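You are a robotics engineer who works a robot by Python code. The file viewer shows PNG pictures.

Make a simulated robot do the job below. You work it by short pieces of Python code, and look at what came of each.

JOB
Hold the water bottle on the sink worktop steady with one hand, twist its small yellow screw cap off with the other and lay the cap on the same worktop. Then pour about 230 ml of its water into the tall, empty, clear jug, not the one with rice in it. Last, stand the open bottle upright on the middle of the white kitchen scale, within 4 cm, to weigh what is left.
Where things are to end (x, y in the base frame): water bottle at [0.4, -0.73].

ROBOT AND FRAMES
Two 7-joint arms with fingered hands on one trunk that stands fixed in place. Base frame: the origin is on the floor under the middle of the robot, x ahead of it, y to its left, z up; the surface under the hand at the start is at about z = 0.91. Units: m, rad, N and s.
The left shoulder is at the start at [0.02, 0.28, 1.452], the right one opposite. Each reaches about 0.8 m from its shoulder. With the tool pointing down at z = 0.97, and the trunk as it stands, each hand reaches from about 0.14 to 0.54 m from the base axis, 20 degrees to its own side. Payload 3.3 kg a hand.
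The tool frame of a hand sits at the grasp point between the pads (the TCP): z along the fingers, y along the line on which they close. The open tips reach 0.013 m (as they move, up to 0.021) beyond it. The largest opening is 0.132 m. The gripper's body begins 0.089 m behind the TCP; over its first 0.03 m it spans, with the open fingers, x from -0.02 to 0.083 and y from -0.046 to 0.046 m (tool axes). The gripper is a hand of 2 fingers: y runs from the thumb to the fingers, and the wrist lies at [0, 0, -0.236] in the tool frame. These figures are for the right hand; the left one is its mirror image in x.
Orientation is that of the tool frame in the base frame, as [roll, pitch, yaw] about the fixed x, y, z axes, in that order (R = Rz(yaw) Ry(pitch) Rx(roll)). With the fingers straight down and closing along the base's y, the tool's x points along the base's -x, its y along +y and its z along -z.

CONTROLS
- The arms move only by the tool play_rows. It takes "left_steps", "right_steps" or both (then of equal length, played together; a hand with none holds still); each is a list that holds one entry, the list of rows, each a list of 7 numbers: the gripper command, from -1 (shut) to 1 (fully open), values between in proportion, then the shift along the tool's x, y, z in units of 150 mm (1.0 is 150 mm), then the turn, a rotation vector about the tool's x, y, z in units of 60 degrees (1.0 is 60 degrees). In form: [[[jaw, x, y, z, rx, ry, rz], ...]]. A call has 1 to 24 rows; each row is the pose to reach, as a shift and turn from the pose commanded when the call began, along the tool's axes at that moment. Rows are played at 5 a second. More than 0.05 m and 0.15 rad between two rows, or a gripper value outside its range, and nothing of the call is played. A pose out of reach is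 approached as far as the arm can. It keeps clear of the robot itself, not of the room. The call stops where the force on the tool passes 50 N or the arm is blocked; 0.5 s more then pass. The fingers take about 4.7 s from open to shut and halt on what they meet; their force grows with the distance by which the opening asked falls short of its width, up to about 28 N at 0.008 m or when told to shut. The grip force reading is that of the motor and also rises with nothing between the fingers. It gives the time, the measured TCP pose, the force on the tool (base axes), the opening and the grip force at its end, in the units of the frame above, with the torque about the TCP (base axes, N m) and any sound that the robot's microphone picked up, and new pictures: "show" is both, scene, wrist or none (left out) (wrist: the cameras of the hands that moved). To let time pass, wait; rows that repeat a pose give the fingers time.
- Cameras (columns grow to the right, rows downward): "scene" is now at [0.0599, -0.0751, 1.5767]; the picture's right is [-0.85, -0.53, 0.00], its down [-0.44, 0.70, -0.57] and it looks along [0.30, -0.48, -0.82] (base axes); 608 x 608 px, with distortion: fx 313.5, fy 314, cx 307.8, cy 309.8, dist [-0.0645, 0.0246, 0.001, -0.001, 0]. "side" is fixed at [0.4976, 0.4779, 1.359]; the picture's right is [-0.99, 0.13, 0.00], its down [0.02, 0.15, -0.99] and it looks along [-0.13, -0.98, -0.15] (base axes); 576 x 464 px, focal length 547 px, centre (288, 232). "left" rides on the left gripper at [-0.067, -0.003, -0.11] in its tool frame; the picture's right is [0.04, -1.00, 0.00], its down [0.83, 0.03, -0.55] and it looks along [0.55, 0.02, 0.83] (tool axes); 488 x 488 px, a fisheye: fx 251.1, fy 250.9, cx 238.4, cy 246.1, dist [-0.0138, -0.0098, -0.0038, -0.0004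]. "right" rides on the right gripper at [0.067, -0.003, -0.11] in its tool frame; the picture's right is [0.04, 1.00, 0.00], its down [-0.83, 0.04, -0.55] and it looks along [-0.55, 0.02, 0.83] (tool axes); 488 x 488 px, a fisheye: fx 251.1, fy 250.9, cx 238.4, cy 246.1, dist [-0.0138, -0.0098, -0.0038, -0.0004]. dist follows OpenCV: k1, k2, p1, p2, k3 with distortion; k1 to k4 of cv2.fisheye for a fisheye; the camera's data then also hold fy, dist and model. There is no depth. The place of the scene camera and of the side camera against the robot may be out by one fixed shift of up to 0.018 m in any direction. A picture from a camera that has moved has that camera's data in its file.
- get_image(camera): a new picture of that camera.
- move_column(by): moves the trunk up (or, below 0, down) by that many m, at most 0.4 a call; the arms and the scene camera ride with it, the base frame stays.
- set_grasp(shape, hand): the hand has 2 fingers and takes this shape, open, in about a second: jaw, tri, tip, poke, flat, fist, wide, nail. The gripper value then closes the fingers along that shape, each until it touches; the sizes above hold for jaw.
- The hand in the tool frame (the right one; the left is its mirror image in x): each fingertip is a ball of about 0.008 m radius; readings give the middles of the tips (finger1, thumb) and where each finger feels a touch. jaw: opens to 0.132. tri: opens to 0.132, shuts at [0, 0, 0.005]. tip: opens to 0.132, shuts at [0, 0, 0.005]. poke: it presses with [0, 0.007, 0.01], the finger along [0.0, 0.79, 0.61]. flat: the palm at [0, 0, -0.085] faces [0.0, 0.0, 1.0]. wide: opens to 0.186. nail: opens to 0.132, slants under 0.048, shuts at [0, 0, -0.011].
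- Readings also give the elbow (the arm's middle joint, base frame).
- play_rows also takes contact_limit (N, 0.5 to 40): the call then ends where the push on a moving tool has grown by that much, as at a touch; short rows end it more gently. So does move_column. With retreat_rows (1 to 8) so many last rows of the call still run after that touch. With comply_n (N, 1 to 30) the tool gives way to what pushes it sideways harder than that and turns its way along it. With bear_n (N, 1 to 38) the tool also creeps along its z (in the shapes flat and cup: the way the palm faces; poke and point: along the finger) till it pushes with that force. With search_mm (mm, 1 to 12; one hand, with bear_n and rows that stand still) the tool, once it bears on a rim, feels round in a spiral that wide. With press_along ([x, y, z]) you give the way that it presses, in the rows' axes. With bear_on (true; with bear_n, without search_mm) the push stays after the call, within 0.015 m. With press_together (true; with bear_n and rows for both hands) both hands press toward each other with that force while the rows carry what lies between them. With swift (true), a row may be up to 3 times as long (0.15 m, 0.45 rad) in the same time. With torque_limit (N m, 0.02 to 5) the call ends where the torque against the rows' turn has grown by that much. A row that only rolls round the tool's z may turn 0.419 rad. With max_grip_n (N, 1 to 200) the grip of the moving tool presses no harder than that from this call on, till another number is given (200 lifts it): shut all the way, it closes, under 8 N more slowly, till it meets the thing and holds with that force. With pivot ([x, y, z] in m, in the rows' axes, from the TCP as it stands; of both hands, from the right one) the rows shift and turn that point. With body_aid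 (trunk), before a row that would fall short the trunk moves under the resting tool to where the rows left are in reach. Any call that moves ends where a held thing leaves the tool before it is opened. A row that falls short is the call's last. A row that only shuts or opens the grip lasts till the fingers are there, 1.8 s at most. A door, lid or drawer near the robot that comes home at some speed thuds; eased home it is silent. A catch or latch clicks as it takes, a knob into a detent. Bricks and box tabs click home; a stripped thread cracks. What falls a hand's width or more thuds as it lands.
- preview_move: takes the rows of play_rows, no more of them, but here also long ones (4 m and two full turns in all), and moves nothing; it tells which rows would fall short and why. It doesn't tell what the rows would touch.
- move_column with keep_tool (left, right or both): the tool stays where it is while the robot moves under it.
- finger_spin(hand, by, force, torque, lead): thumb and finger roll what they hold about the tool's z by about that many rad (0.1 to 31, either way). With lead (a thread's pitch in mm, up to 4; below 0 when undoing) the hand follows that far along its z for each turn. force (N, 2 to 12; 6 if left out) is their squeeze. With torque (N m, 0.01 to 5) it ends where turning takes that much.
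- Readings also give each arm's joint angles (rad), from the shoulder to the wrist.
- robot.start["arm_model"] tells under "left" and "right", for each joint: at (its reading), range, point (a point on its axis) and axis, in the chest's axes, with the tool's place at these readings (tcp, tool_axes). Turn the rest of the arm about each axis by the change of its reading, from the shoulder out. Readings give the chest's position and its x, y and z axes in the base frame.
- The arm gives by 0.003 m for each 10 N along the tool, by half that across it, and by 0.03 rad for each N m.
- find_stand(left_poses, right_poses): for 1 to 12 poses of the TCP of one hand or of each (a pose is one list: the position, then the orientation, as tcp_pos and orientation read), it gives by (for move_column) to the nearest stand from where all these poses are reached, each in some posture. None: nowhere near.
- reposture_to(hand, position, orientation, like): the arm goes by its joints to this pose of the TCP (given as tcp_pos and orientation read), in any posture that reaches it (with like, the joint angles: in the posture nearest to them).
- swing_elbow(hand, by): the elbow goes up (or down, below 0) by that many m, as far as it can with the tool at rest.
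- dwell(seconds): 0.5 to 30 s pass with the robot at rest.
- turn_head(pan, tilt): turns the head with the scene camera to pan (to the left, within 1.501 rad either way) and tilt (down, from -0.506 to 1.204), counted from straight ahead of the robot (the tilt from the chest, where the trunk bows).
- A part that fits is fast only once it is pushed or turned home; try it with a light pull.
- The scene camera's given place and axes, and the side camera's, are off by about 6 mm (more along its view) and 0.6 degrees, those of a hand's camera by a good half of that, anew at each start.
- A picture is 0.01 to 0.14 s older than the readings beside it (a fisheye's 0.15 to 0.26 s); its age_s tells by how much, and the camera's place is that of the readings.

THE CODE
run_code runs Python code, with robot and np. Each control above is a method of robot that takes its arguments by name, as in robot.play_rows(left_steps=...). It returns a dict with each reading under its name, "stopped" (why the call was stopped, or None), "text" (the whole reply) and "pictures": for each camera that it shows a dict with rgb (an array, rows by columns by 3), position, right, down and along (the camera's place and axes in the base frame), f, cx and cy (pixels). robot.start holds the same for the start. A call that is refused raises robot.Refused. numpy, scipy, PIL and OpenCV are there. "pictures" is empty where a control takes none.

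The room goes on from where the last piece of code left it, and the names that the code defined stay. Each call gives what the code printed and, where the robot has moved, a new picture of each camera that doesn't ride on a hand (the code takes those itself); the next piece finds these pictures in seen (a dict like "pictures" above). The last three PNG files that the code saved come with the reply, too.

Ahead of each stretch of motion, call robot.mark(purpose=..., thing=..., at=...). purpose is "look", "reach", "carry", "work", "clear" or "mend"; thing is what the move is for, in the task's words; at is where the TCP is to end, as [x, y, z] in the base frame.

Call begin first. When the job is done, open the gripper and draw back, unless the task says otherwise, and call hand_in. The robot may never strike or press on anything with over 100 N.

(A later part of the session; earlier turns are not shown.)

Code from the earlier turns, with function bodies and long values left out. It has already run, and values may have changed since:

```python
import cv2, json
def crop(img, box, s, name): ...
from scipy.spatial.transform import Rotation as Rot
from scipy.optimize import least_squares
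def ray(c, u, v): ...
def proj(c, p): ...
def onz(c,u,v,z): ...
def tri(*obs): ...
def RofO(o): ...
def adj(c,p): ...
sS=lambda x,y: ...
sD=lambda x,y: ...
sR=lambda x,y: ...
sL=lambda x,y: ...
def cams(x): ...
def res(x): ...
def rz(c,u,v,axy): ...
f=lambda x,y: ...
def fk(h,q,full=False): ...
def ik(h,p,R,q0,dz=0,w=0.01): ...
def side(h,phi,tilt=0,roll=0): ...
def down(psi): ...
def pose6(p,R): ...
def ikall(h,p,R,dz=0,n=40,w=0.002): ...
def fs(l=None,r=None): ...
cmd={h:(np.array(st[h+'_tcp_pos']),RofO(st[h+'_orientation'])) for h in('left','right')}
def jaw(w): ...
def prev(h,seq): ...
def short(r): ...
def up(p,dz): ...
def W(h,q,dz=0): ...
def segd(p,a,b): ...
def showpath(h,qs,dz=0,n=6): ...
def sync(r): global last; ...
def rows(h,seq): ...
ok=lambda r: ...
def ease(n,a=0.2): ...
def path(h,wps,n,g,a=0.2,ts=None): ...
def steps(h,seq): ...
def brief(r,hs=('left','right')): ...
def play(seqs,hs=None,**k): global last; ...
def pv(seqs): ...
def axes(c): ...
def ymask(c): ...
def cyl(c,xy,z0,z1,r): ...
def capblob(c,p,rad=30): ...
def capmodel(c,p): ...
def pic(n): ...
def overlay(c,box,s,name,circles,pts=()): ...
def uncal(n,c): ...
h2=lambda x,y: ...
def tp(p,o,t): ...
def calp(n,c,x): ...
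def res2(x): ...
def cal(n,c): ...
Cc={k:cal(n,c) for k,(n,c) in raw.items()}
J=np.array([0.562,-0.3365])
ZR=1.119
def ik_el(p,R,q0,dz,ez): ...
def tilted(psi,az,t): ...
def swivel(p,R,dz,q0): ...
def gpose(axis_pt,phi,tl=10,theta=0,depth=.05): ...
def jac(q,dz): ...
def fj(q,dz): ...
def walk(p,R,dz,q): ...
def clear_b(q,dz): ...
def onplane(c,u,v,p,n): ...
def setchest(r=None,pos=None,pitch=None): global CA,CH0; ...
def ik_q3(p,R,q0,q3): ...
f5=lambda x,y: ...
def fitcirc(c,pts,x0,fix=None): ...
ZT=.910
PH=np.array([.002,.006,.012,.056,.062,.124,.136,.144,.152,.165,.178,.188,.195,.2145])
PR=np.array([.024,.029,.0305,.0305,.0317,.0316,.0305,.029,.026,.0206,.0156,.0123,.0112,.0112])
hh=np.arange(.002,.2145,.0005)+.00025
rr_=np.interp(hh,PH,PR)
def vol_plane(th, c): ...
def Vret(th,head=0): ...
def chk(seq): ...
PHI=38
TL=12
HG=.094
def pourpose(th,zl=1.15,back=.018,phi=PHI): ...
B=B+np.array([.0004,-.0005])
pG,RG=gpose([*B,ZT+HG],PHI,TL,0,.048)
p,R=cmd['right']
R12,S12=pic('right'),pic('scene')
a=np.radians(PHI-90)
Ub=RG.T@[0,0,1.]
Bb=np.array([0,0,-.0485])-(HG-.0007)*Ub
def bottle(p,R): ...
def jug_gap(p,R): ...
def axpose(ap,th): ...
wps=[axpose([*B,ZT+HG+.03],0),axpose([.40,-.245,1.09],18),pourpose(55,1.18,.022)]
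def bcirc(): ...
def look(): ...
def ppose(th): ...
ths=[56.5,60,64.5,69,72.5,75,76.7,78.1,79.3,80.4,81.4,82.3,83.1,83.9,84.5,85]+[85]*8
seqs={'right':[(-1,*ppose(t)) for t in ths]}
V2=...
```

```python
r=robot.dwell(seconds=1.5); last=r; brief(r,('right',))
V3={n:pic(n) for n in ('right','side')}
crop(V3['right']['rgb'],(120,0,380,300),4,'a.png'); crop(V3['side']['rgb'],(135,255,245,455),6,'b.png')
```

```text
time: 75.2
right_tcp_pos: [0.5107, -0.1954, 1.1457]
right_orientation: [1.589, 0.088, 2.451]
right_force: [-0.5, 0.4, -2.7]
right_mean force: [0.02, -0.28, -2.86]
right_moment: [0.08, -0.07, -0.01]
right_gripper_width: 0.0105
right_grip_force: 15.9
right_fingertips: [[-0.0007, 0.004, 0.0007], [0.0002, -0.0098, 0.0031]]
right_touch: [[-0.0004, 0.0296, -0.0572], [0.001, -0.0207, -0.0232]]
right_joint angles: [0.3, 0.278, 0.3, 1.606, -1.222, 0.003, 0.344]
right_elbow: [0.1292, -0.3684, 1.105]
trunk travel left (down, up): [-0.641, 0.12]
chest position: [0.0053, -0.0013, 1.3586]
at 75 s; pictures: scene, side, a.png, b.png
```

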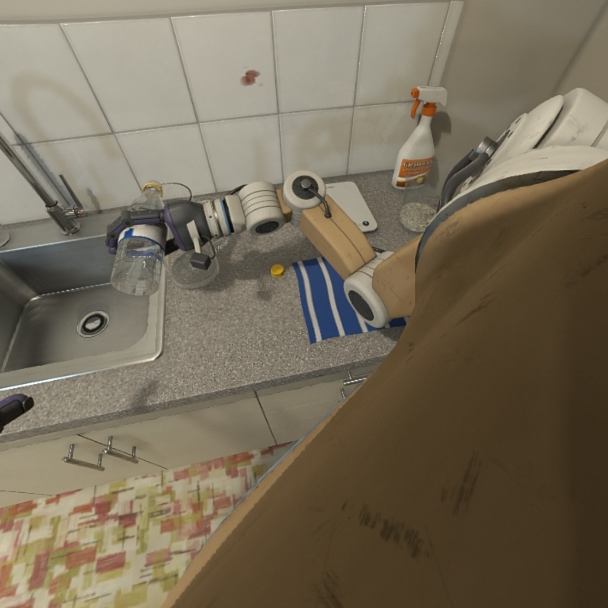

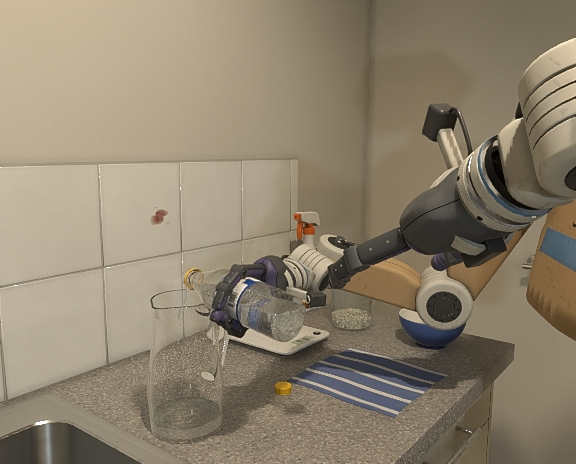

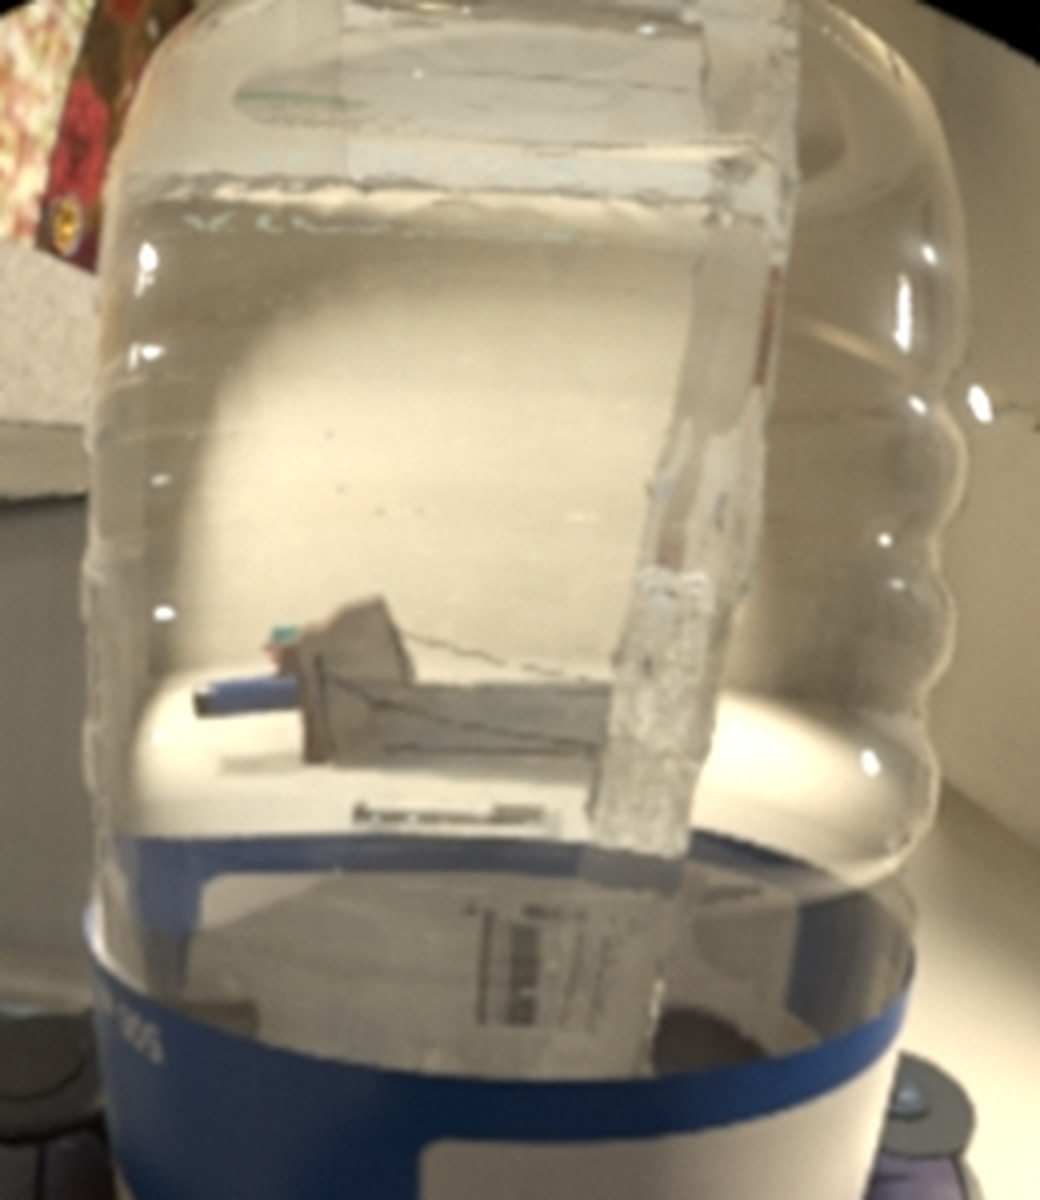

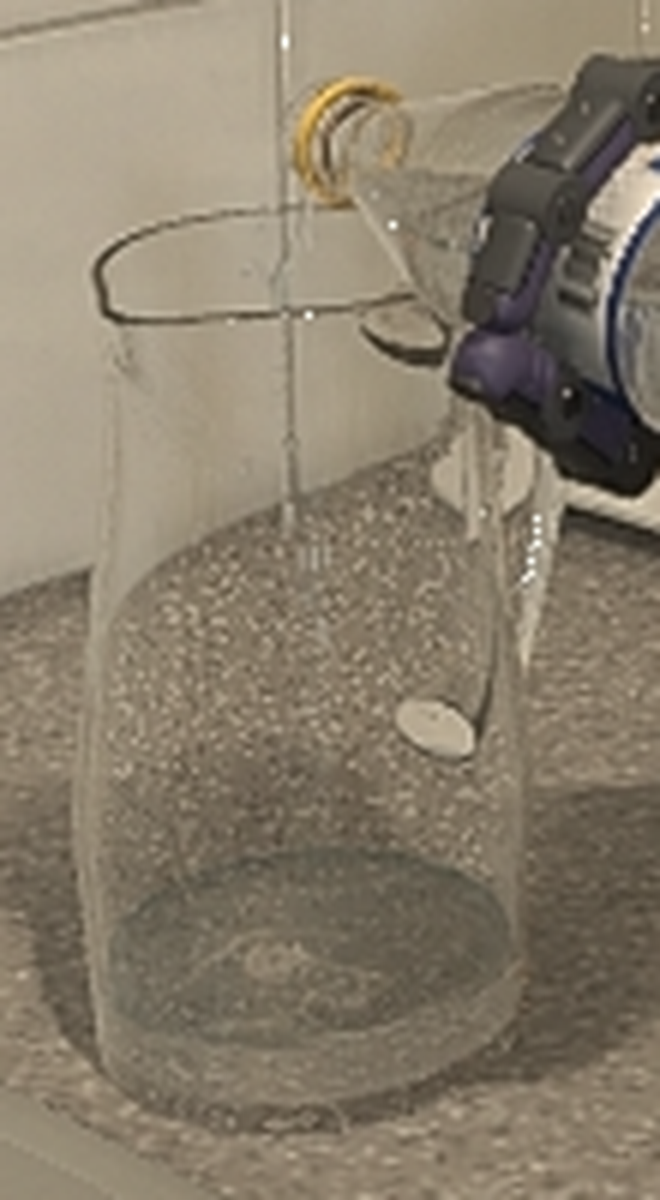

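```python
c3=V3['right']; f4=lambda x,y:(120+x/4,y/4); A3=axes(c3)
def camray(uv): return A3.T@ray(c3,*uv)[1]
Rt=RofO(last['right_orientation']); b_,u_=bottle(np.array(last['right_tcp_pos']),Rt)
u0=A3.T@u_; b0=A3.T@(b_+.062*u_-c3['position'])
edge=[f4(*p) for p in ((88,935),(130,985),(220,1035),(350,1067),(500,1080),(650,1077),(780,1055),(870,1020),(913,965))]
edge2=[h2(*p) for p in ((345,750),(400,792),(480,808),(560,795),(615,760))]
def circ_res(cen,u,rad,pts):
    x=np.cross(u,[0,0,1.]); x/=np.linalg.norm(x); y=np.cross(u,x); a=np.linspace(0,2*np.pi,1500)
    Q=cen+rad*(np.cos(a)[:,None]*x+np.sin(a)[:,None]*y); uv=proj(c3,Q@A3.T+c3['position']).astype(np.float32)
    return [cv2.pointPolygonTest(uv.reshape(-1,1,2),(float(p[0]),float(p[1])),True) for p in pts]
def rs(x):
    u=Rot.from_rotvec(x[3:6]*.01).as_matrix()@u0; c=b0+x[:3]*.001
    return np.r_[circ_res(c,u,.0325,edge),circ_res(c+.048*u,u,.0325,edge2),x[3:6]*1.0,x[:3]*.1]
s=least_squares(rs,np.full(6,.3),diff_step=.05); print(s.x,s.fun.round(1))
UC=Rot.from_rotvec(s.x[3:6]*.01).as_matrix()@u0; BC=b0+s.x[:3]*.001-.062*UC
def level(c,pts):
    zc=axes(c).T@[0,0,1.]; th=np.degrees(np.arccos(zc@UC)); out=[]
    for uv in pts:
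        d=camray(uv); t=np.linspace(.01,.12,2200); Q=t[:,None]*d-BC; h=Q@UC; rad=np.sqrt((Q*Q).sum(1)-h*h)
        i=np.argmax(rad<np.interp(h,PH,PR)); cz=Q[i]@zc; out.append((round(float(h[i]),3),round(float(cz),4),round(vol_plane(th,cz))))
    return round(float(th),2),out
print('V2',level(V2['right'],[h2(*p) for p in ((665,130),(660,210),(640,310),(615,430),(600,520))]))
print('V3',level(c3,[f4(*p) for p in ((795,200),(770,380),(752,560),(715,730),(688,850),(655,1050))]))
def jugz(c,pts):
    def r(x): return [np.linalg.norm(onz(c,*p,x[0])[:2]-J-[x[2],0])-x[1] for p in pts]
    s=least_squares(r,[.93,.05,0]); return s.x,np.abs(s.fun).max()
f6=lambda x,y:(135+x/6,255+y/6)
print('jug3',jugz(V3['side'],[f6(*p) for p in ((108,975),(150,905),(240,862),(340,848),(440,868),(510,930),(470,990),(370,1032),(250,1048),(150,1030))]))
print('jug2',jugz(V2['side'],[(130+x/4,220+y/4) for x,y in ((97,795),(130,748),(190,720),(250,713),(320,728),(362,768),(330,810),(260,838),(185,848),(120,832))]))
for l,r_ in (((120,1090),(607,1050)),((103,980),(615,950)),((90,850),(620,830))): print(rz(Cc['D0'],135+l[0]/7,275+l[1]/7,J),rz(Cc['D0'],135+r_[0]/7,275+r_[1]/7,J))
```

```text
[-1.4319  1.5909  2.2508 -0.6802  0.3819 -1.0404] [-0.1  1.3 -0.5 -0.8 -0.2 -0.1  0.5  0.8  0.4  0.5 -0.6  0.1 -0.3 -0.8 -0.7  0.4 -1.  -0.1  0.2  0.2]
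V2 (84.23, [(0.018, 0.0175, 336), (0.028, 0.0177, 338), (0.039, 0.0167, 327), (0.051, 0.0162, 322), (0.061, 0.0163, 323)])
V3 (84.22, [(0.015, 0.0136, 294), (0.026, 0.0131, 288), (0.036, 0.0134, 291), (0.045, 0.0128, 285), (0.051, 0.0125, 282), (0.061, 0.0126, 283)])
jug3 (array([0.9333, 0.0532, 0.0016]), np.float64(0.0022788537677860335))
jug2 (array([0.9299, 0.0528, 0.0005]), np.float64(0.002823069816442682))
(0.055, 0.9089) (0.054, 0.908)
(0.0578, 0.9357) (0.0561, 0.9325)
(0.0597, 0.9668) (0.0576, 0.9616)
at 75 s; pictures: none, as the robot has not moved
```

```python
ths=[85.6,86.7,87.8,88.7,89.2]+[89.2]*19
seqs={'right':[(-1,*ppose(t)) for t in ths]}
r=play(seqs)
r=robot.dwell(seconds=1.5); last=r; print(r['time'],r['right_mean force'],r['right_orientation'])
V4={n:pic(n) for n in ('right','side')}
crop(V4['right']['rgb'],(120,0,380,300),4,'a.png'); crop(V4['side']['rgb'],(135,255,245,455),6,'b.png')
```

```text
stopped: None
time: 82.7
right_tcp_pos: [0.5114, -0.1949, 1.1525]
right_orientation: [1.574, 0.018, 2.447]
right_force: [0.0, -0.3, -2.1]
right_mean force: [-0.02, -0.04, -2.33]
right_moment: [0.04, -0.1, -0.03]
right_gripper_width: 0.0105
right_grip_force: 16.6
right_fingertips: [[-0.0007, 0.004, 0.0007], [0.0002, -0.0098, 0.0031]]
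right_touch: [[0.0001, 0.0289, -0.0571], [0.0009, -0.0211, -0.0232]]
right_joint angles: [0.295, 0.304, 0.267, 1.623, -1.176, 0.033, 0.443]
right_elbow: [0.1243, -0.3754, 1.1025]
right joints allow a turn about the tool's z of: [2.618, -3.84]
trunk travel left (down, up): [-0.641, 0.12]
chest position: [0.0052, -0.0013, 1.3587]
84.2 [0.2, -0.14, -1.95] [1.574, 0.018, 2.447]
at 84 s; pictures: scene, side, a.png, b.png
```

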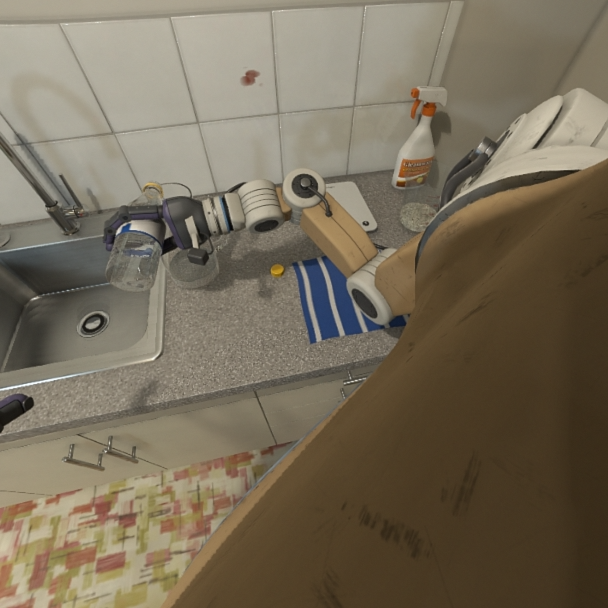

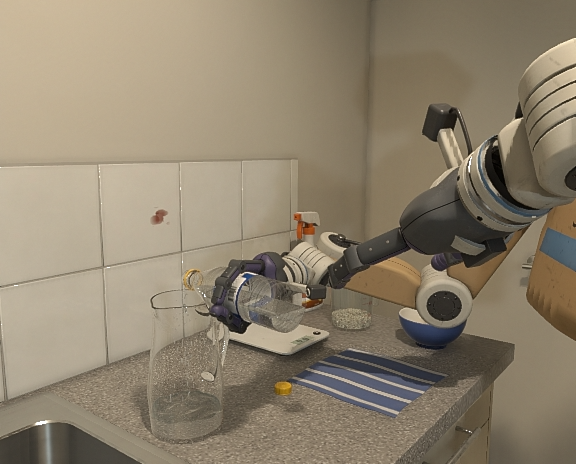

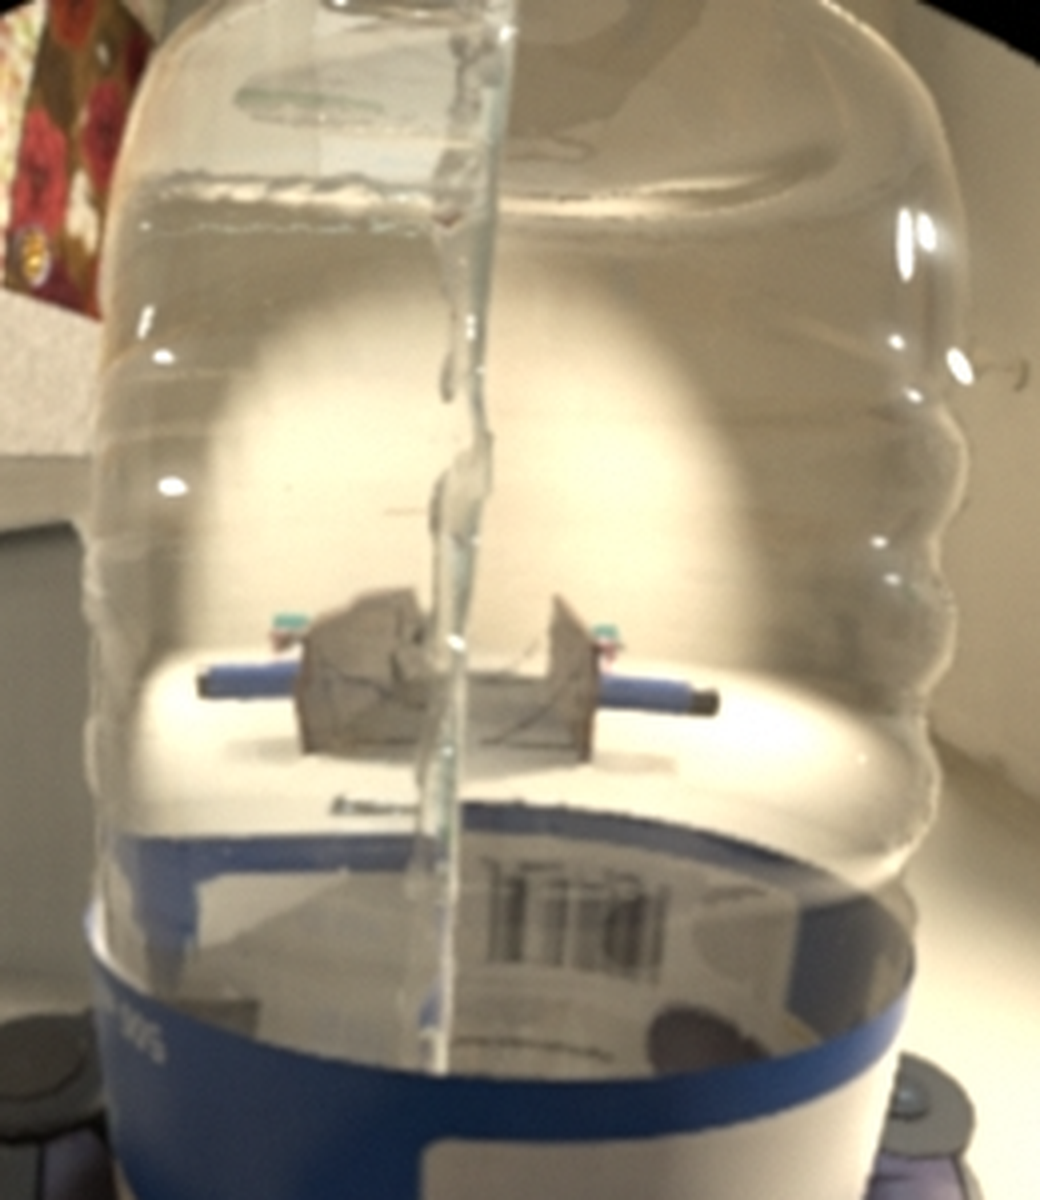

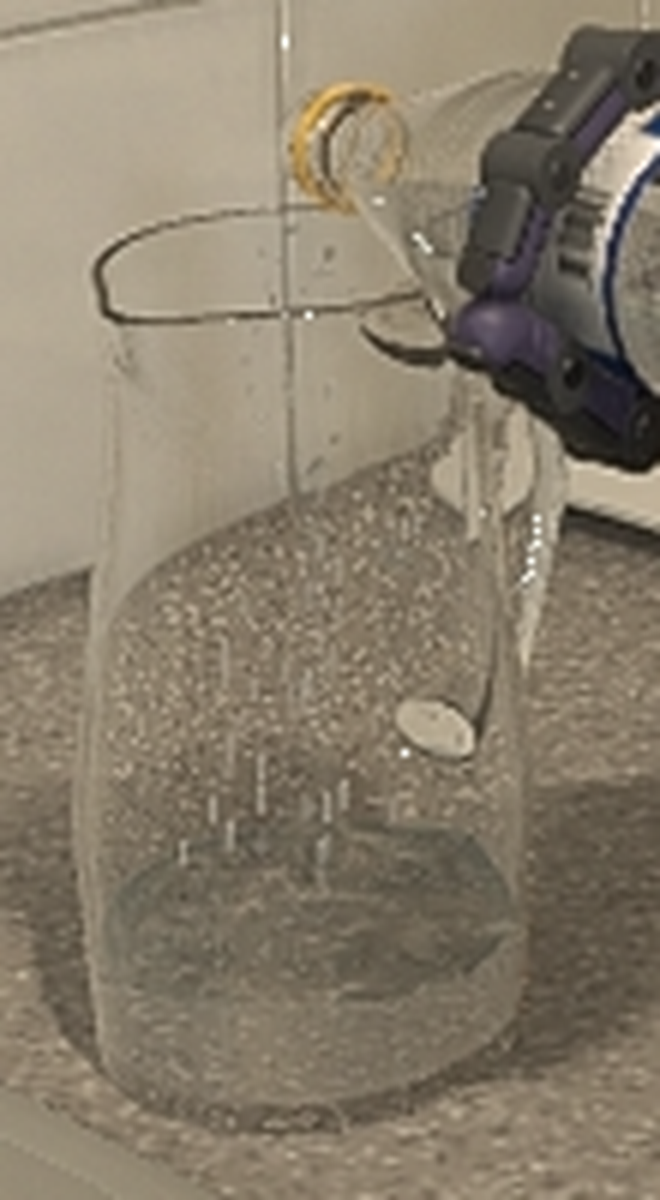

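```python
print('V4',level(V4['right'],[f4(*p) for p in ((500,200),(487,380),(478,560),(466,730),(460,850),(450,1050))]))
print('jug4',jugz(V4['side'],[f6(*p) for p in ((106,935),(150,870),(240,830),(340,822),(450,832),(518,915),(470,970),(380,997),(250,995),(150,985))]))
V5={n:pic(n) for n in ('right','side')}
crop(V5['right']['rgb'],(120,0,380,300),4,'a.png'); crop(V5['side']['rgb'],(135,255,245,455),6,'b.png')
```

```text
V4 (88.48, [(0.019, -0.0025, 194), (0.028, -0.0026, 193), (0.037, -0.0024, 194), (0.045, -0.0025, 193), (0.051, -0.0025, 194), (0.061, -0.0024, 194)])
jug4 (array([ 0.9432,  0.053 , -0.0015]), np.float64(0.005283655983259174))
at 87 s; pictures: a.png, b.png
```

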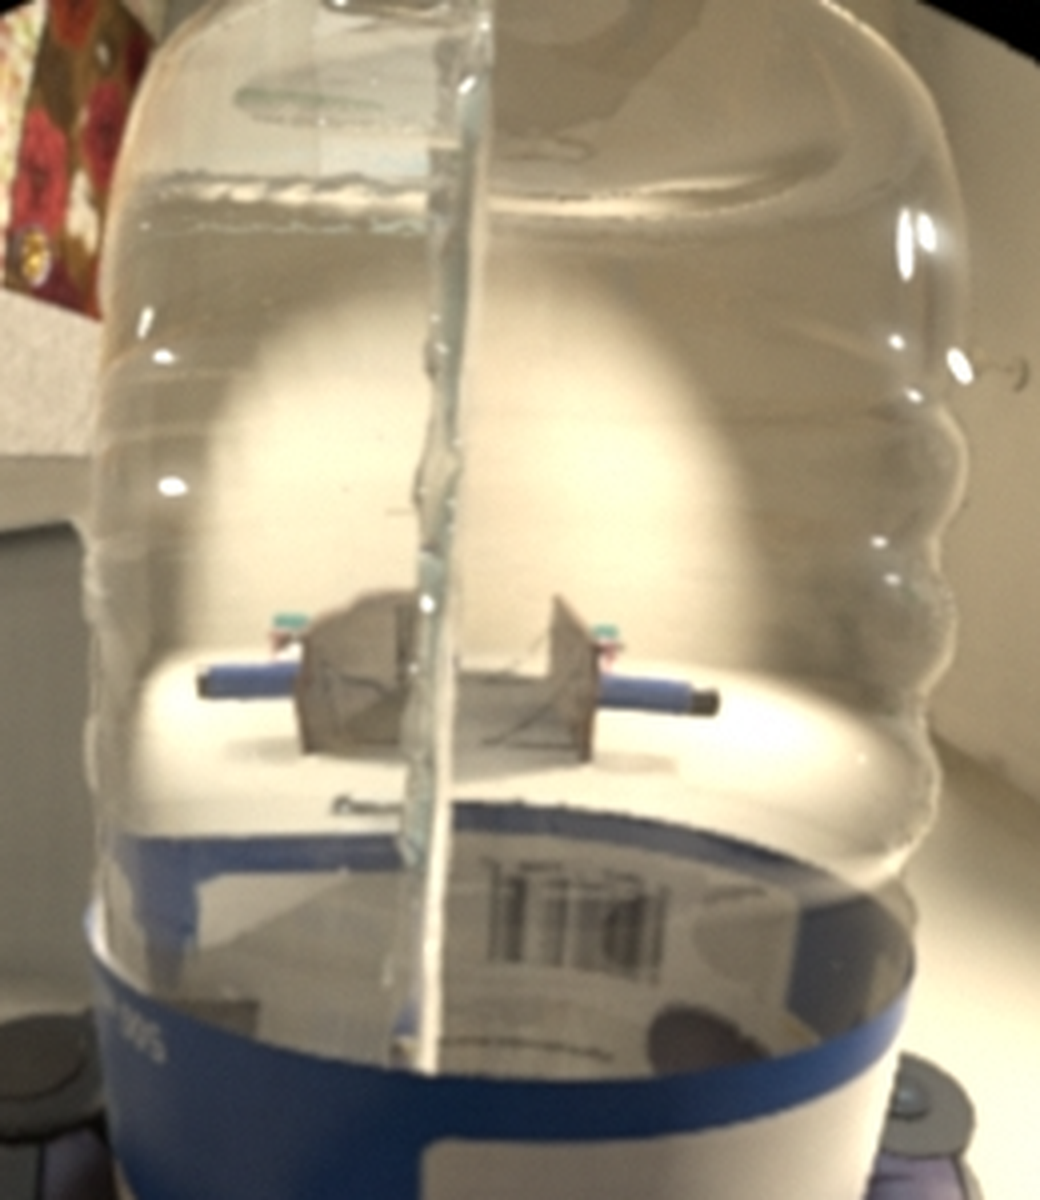

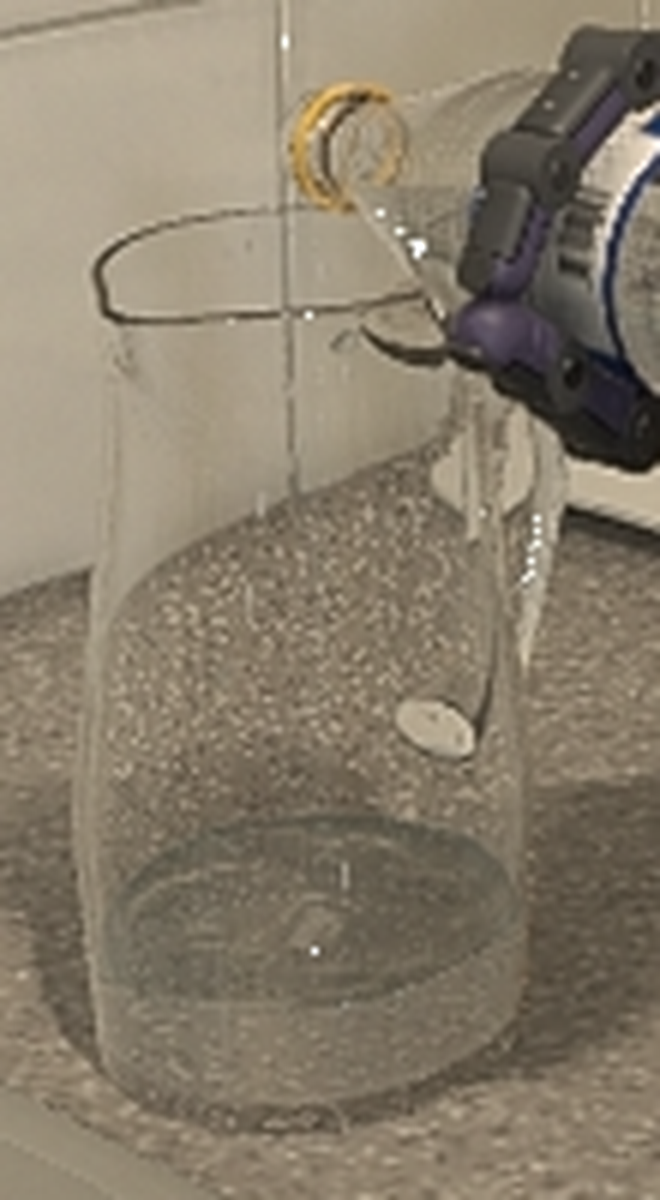

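```python
print('V5',level(V5['right'],[f4(*p) for p in ((488,200),(470,380),(458,560),(452,730),(447,850),(439,1050))]))
print('jug5',jugz(V5['side'],[f6(*p) for p in ((106,935),(150,870),(240,825),(340,812),(440,830),(518,900),(470,962),(380,993),(250,1003),(150,988))]))
SC=np.array([.398,-.727])
wps=[ppose(76),ppose(66),ppose(55),axpose([.425,-.262,1.10],20),gpose([.385,-.335,1.075],25,TL,0,.048)]
seqs={'right':path('right',wps,17,-1,a=.2,ts=[0,.13,.23,.34,.68,1])}
print([float(round(jug_gap(p,R),3)) for g,p,R in seqs['right']])
if pv(seqs):
    robot.mark(purpose='carry',thing='water bottle',at=[float(v) for v in gpose([*SC,.93+HG],-40,TL,0,.048)[0]])
    r=play(seqs)
    V6={n:pic(n) for n in ('right','side','scene','left')}; bcirc()
    crop(V6['right']['rgb'],(0,0,488,488),2,'a.png'); crop(V6['side']['rgb'],(135,240,365,455),5,'b.png'); crop(V6['left']['rgb'],(120,40,340,240),5,'c.png')
```

```text
V5 (88.48, [(0.019, -0.0031, 188), (0.028, -0.0033, 185), (0.037, -0.0034, 185), (0.045, -0.0032, 186), (0.051, -0.0031, 187), (0.061, -0.003, 188)])
jug5 (array([ 0.944 ,  0.0537, -0.0003]), np.float64(0.0022564545157033253))
[0.014, 0.013, 0.011, 0.012, 0.013, 0.016, 0.019, 0.027, 0.038, 0.052, 0.062, 0.07, 0.077, 0.084, 0.087, 0.088, 0.088]
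{'right': (np.float64(0.023), 0.132)}
every row is in reach
right fingertips at the last pose, as now bent (base frame): [[0.425, -0.312, 1.065], [0.434, -0.323, 1.065]]
stopped: None
time: 93.2
right_tcp_pos: [0.4284, -0.3148, 1.0654]
right_orientation: [3.125, 1.365, -2.714]
right_force: [-0.7, -0.2, -2.0]
right_moment: [0.07, -0.07, 0.02]
right_gripper_width: 0.0104
right_grip_force: 16.0
right_fingertips: [[-0.0007, 0.004, 0.0007], [0.0002, -0.0098, 0.0031]]
right_touch: [[0.0006, 0.0288, -0.0578], [0.0012, -0.0212, -0.023]]
right_joint angles: [-0.337, 0.417, 0.374, 2.025, -0.705, -0.075, -1.023]
right_elbow: [-0.0402, -0.4057, 1.103]
right joints allow a turn about the tool's z of: [4.189, -2.094]
trunk travel left (down, up): [-0.641, 0.12]
chest position: [0.0037, -0.0005, 1.3589]
tilt 0.29 mouth [ 0.3853 -0.3358  1.1965]
at 93 s; pictures: scene, side, a.png, b.png, c.png
```

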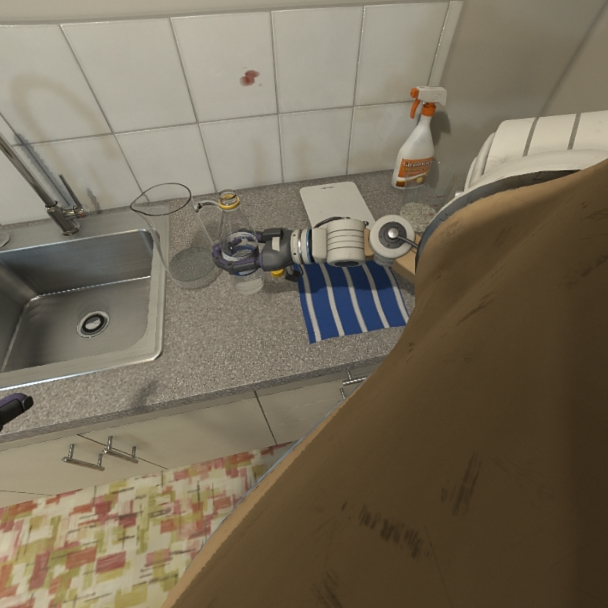

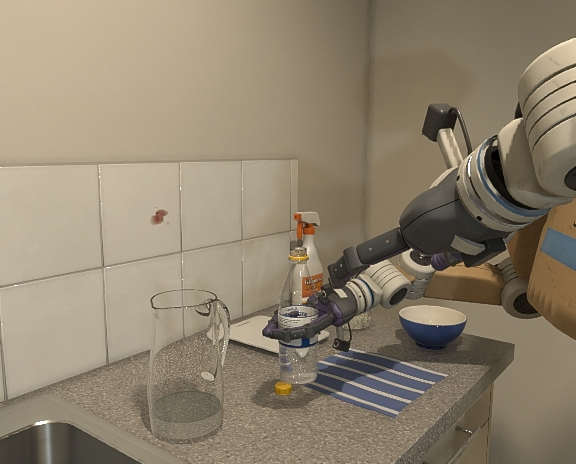

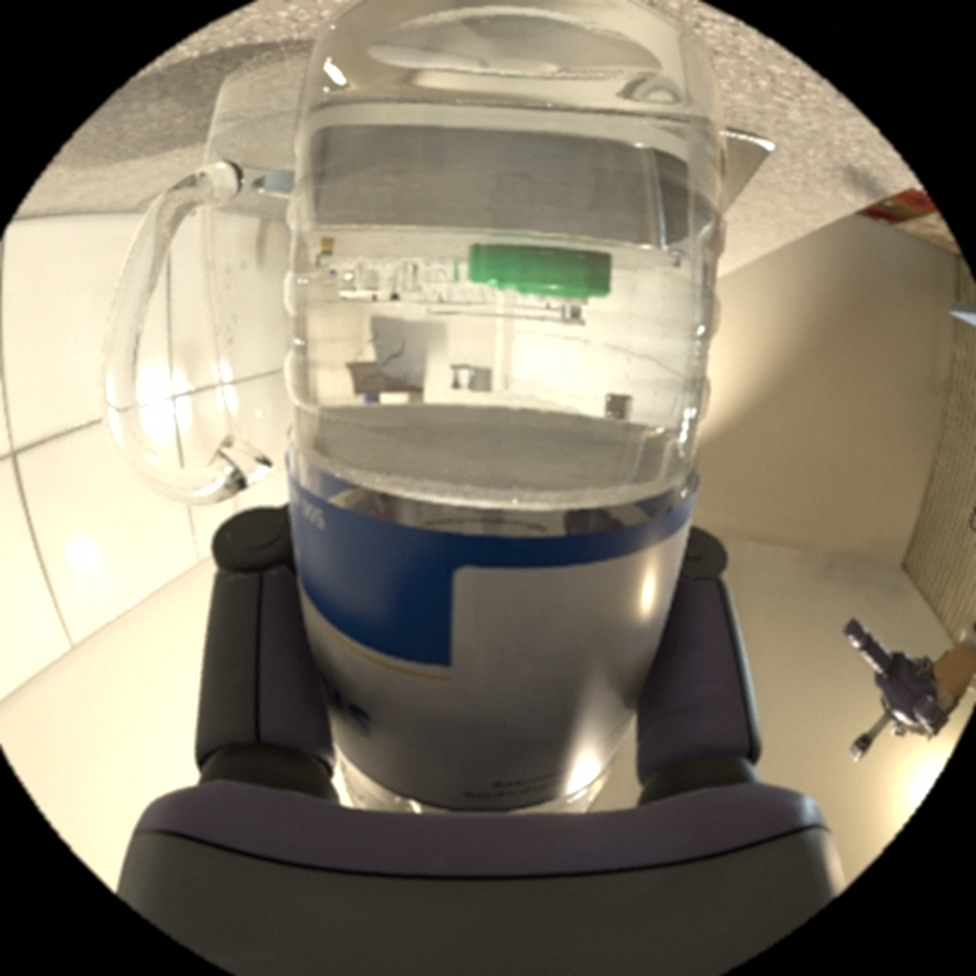

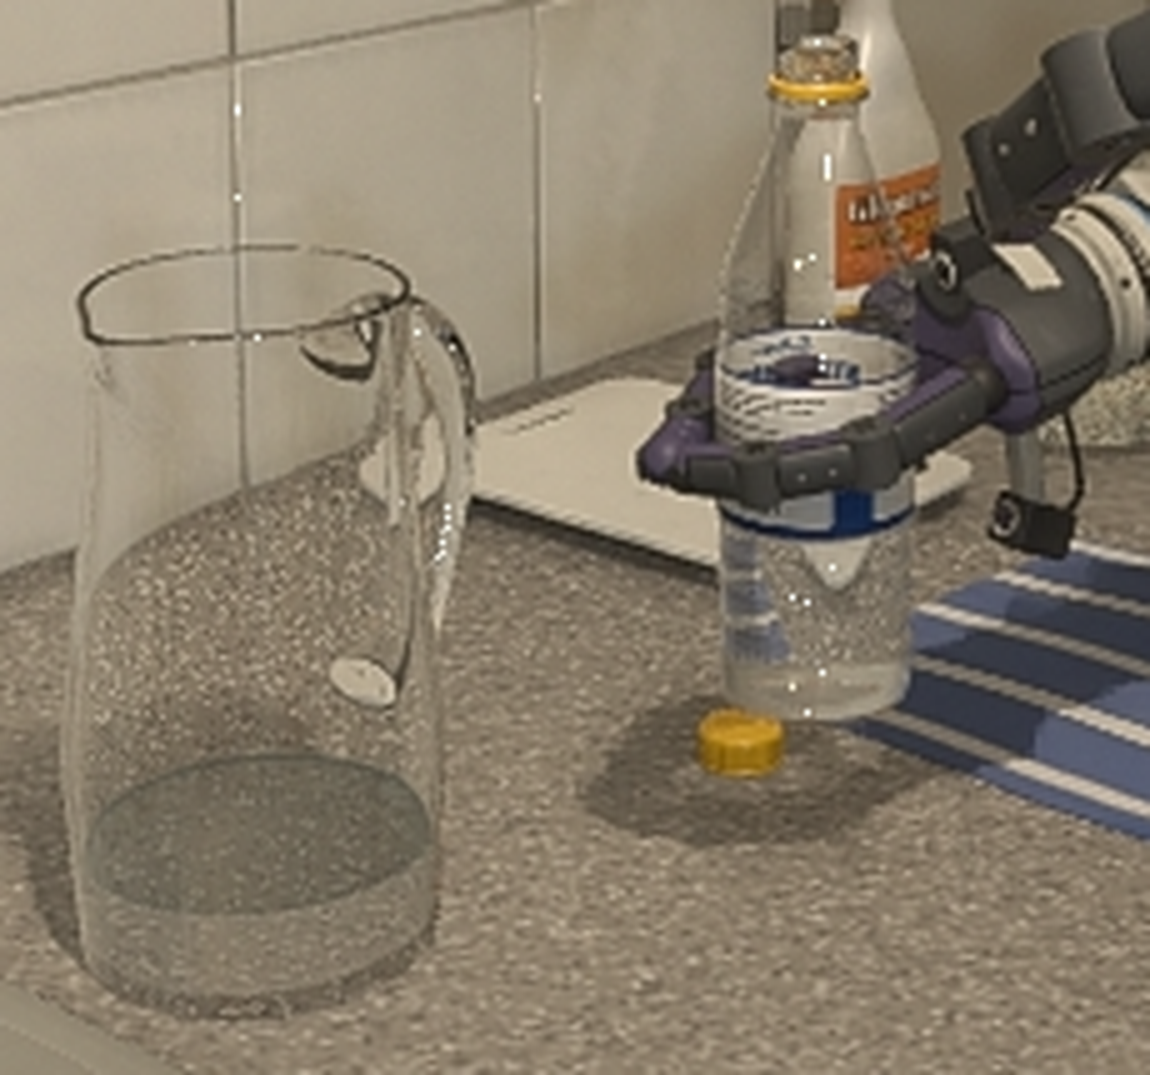

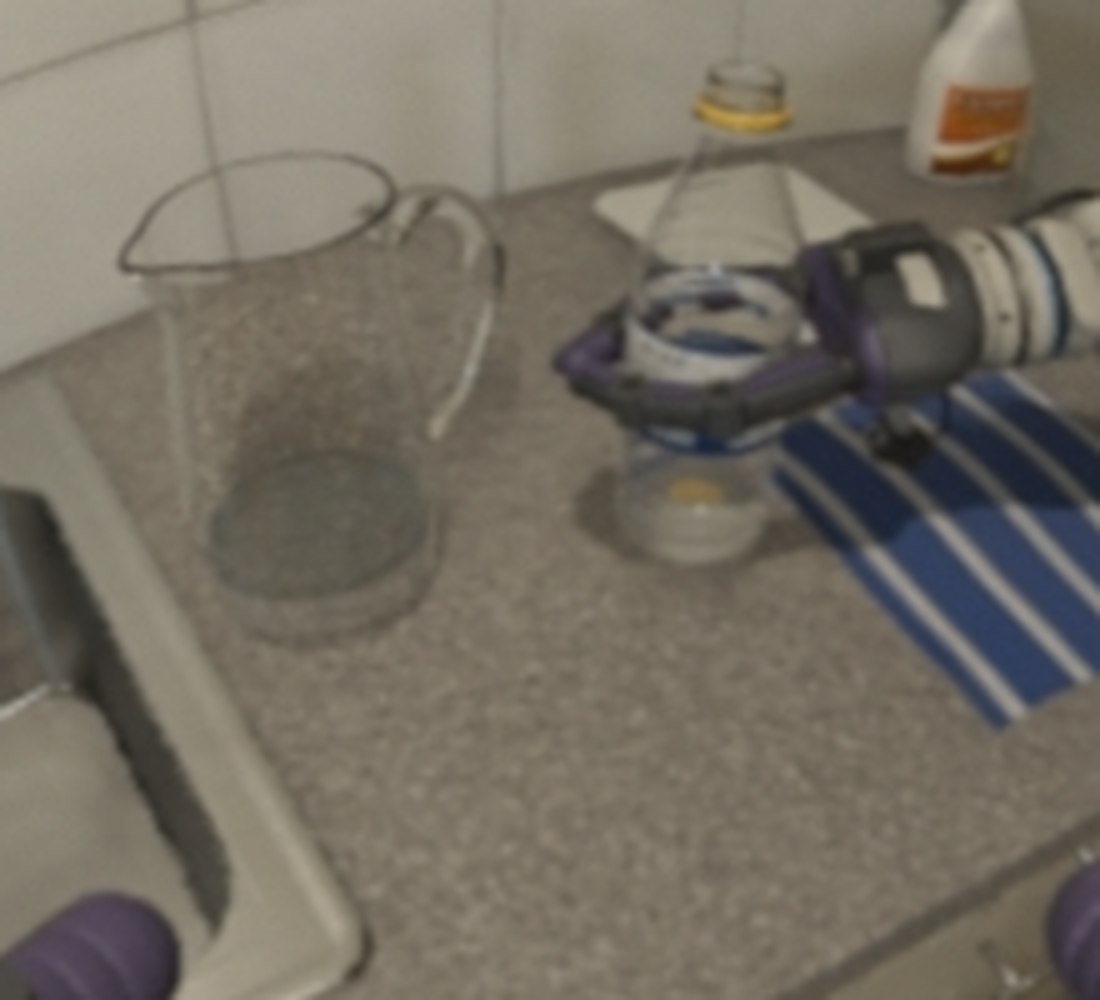

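```python
gp=lambda ap,phi:gpose(ap,phi,TL,0,.048)
wps=[gp([.372,-.47,1.075],0),gp([.39,-.68,1.062],-32),gp([*SC,.938+HG],-38)]
seqs={'right':path('right',wps,16,-1,a=.25,ts=[0,.3,.78,1])}
print([float(round(np.linalg.norm(bottle(p,R)[0][:2]-[.495,-.419]),3)) for g,p,R in seqs['right']])
if pv(seqs):
    r=play(seqs)
    V7={n:pic(n) for n in ('right','side','scene','left')}; c=bcirc()
    overlay(V7['scene'],(270,110,440,260),6,'a.png',c,[[.4,-.73,.93]]); overlay(V7['side'],(210,220,360,370),6,'b.png',c,[[.4,-.73,.93]]); crop(V7['right']['rgb'],(0,0,488,488),2,'c.png')
```

```text
[0.136, 0.131, 0.124, 0.121, 0.126, 0.14, 0.162, 0.19, 0.221, 0.25, 0.274, 0.294, 0.309, 0.317, 0.321, 0.323]
{'right': (np.float64(0.046), 0.121)}
every row is in reach
right fingertips at the last pose, as now bent (base frame): [[0.438, -0.753, 1.022], [0.432, -0.765, 1.021]]
stopped: None
time: 97.3
right_tcp_pos: [0.4359, -0.7559, 1.0224]
right_orientation: [3.127, 1.365, 2.469]
right_force: [-0.3, -0.4, -1.7]
right_moment: [-0.06, -0.05, 0.0]
right_gripper_width: 0.0104
right_grip_force: 16.2
right_fingertips: [[-0.0007, 0.004, 0.0007], [0.0002, -0.0098, 0.0031]]
right_touch: [[0.0005, 0.0294, -0.0573], [0.001, -0.0209, -0.0234]]
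right_joint angles: [0.037, 0.497, 0.635, 1.19, -0.12, -0.131, -1.196]
right_elbow: [0.0551, -0.4326, 1.1124]
right joints allow a turn about the tool's z of: [6.283, -3.142]
trunk travel left (down, up): [-0.641, 0.12]
chest position: [0.005, -0.0022, 1.3586]
tilt 0.27 mouth [ 0.3978 -0.7269  1.1535]
at 97 s; pictures: scene, side, a.png, b.png, c.png
```

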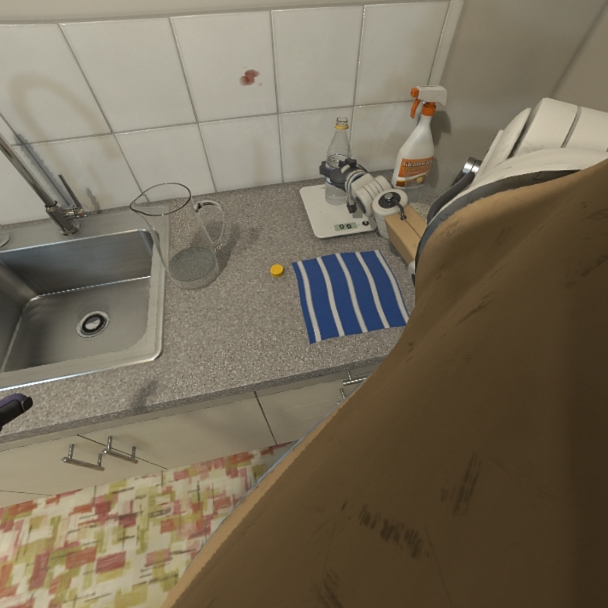

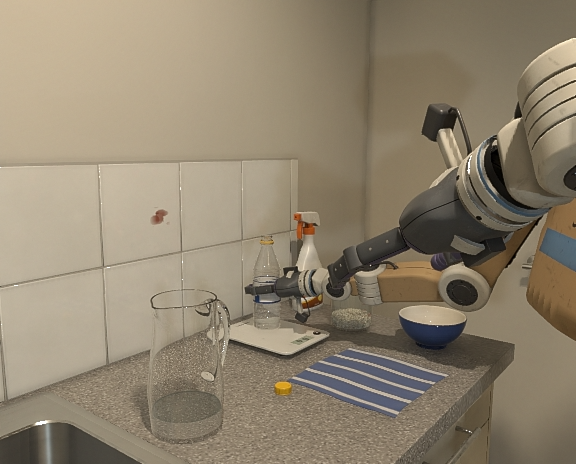

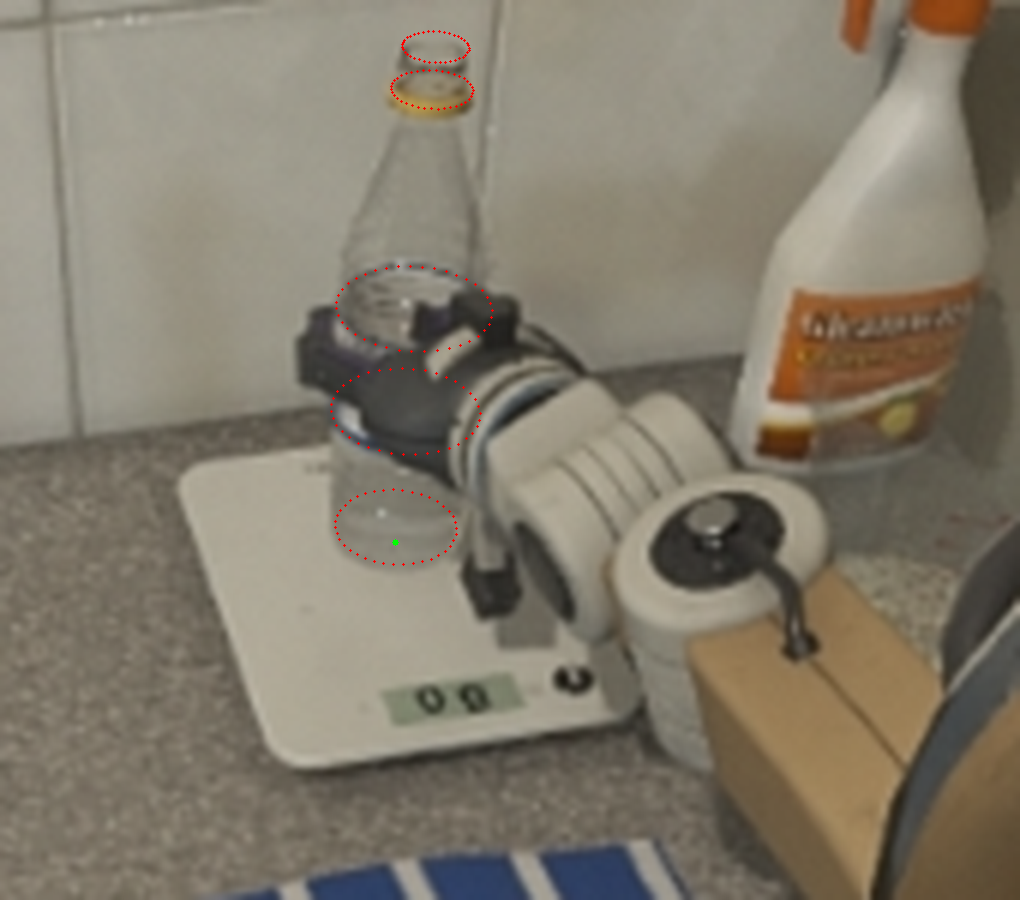

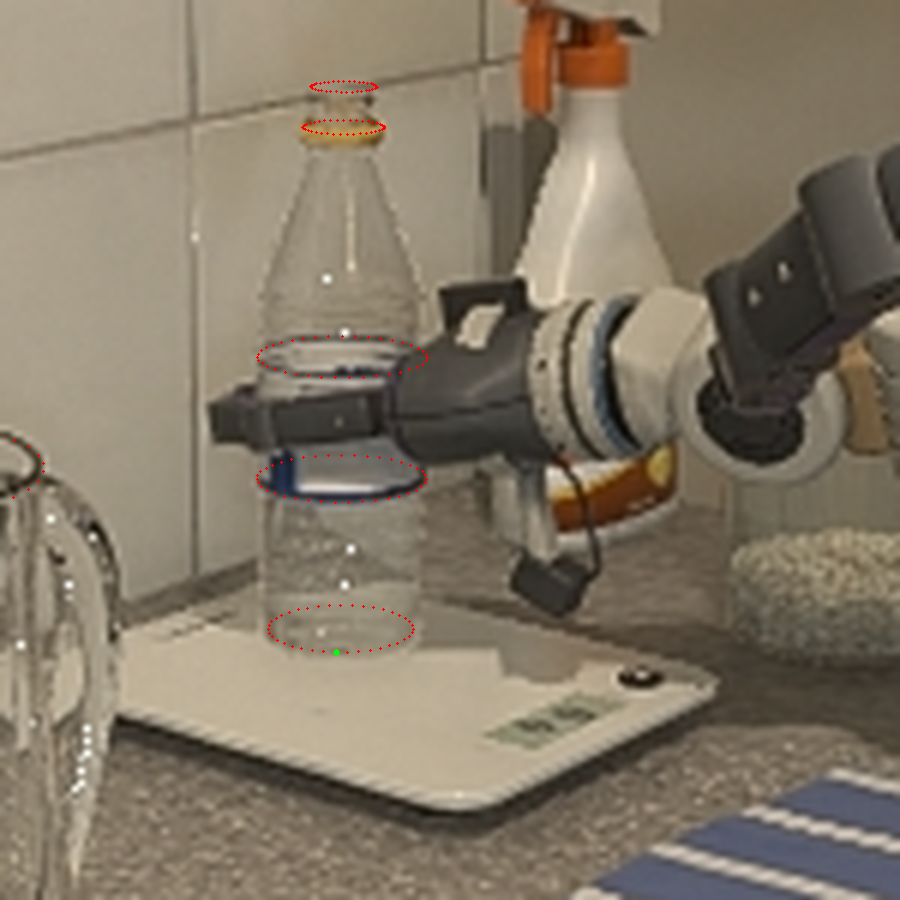

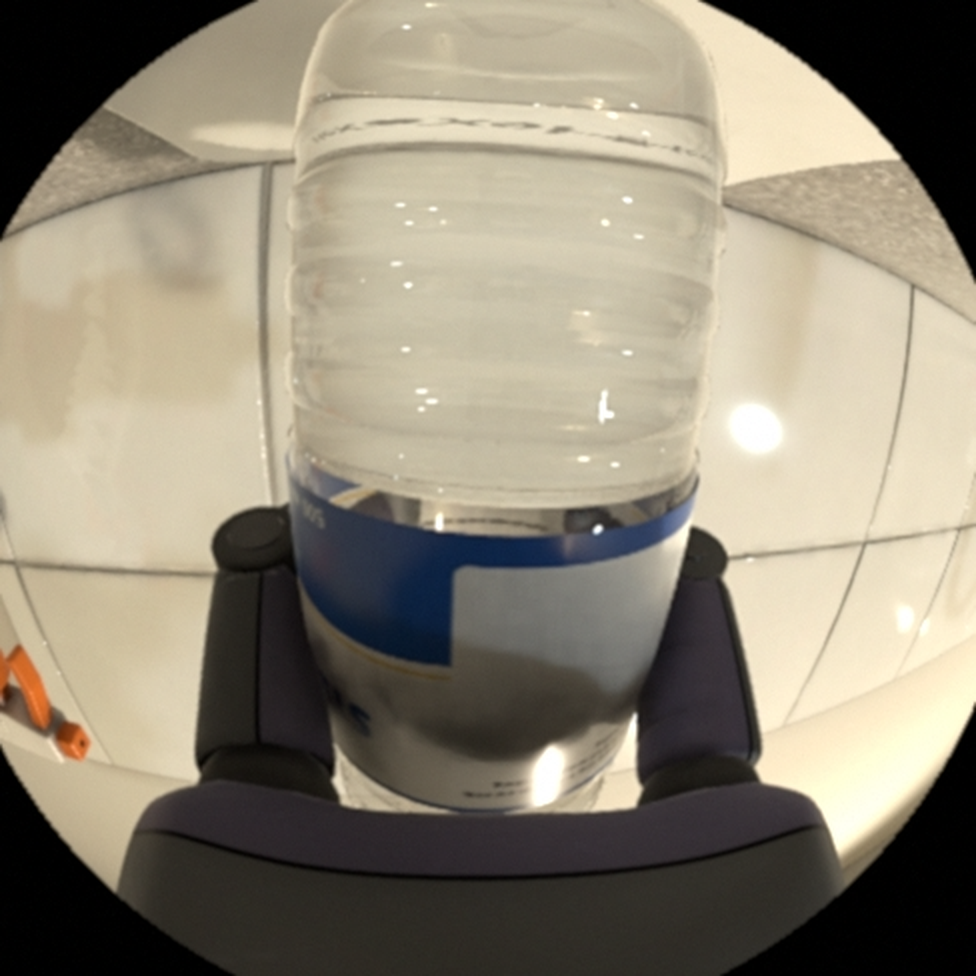

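```python
pR,RR=cmd['right']
r=play({'right':[(-1,pR-[0,0,z],RR) for z in (.003,.0055,.007,.0085,.010,.0115,.013,.0145,.016)]},contact_limit=2)
S=pic('scene'); crop(S['rgb'],(270,110,440,260),6,'a.png'); print(bottle(*cmd['right']))
```

```text
** resync right
stopped: stopped in row 7 (right hand): the force on the tool changed by as much as was asked; the commanded pose now lies on the row's line, as far along as the tool got
time: 99.3
right_tcp_pos: [0.436, -0.7553, 1.0132]
right_orientation: [3.129, 1.364, 2.469]
right_force: [-0.3, 0.7, -1.7]
right_moment: [-0.04, -0.05, 0.02]
right_gripper_width: 0.0101
right_grip_force: 16.0
right_fingertips: [[-0.0007, 0.004, 0.0007], [0.0002, -0.0098, 0.0031]]
right_touch: [[0.0002, 0.0291, -0.0572], [0.0007, -0.0209, -0.0227]]
right_joint angles: [0.044, 0.496, 0.625, 1.152, -0.112, -0.098, -1.201]
right_elbow: [0.0541, -0.4345, 1.11]
right joints allow a turn about the tool's z of: [6.283, -3.142]
trunk travel left (down, up): [-0.641, 0.12]
chest position: [0.005, -0.0023, 1.3586]
stopped in row 7 (right hand): the force on the tool changed by as much as was asked; the commanded pose now lies on the row's line, as far along as the tool got
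(array([ 0.3988, -0.7262,  0.9299]), array([-0.0037, -0.0004,  1.    ]))
at 99 s; pictures: scene, side, a.png
```

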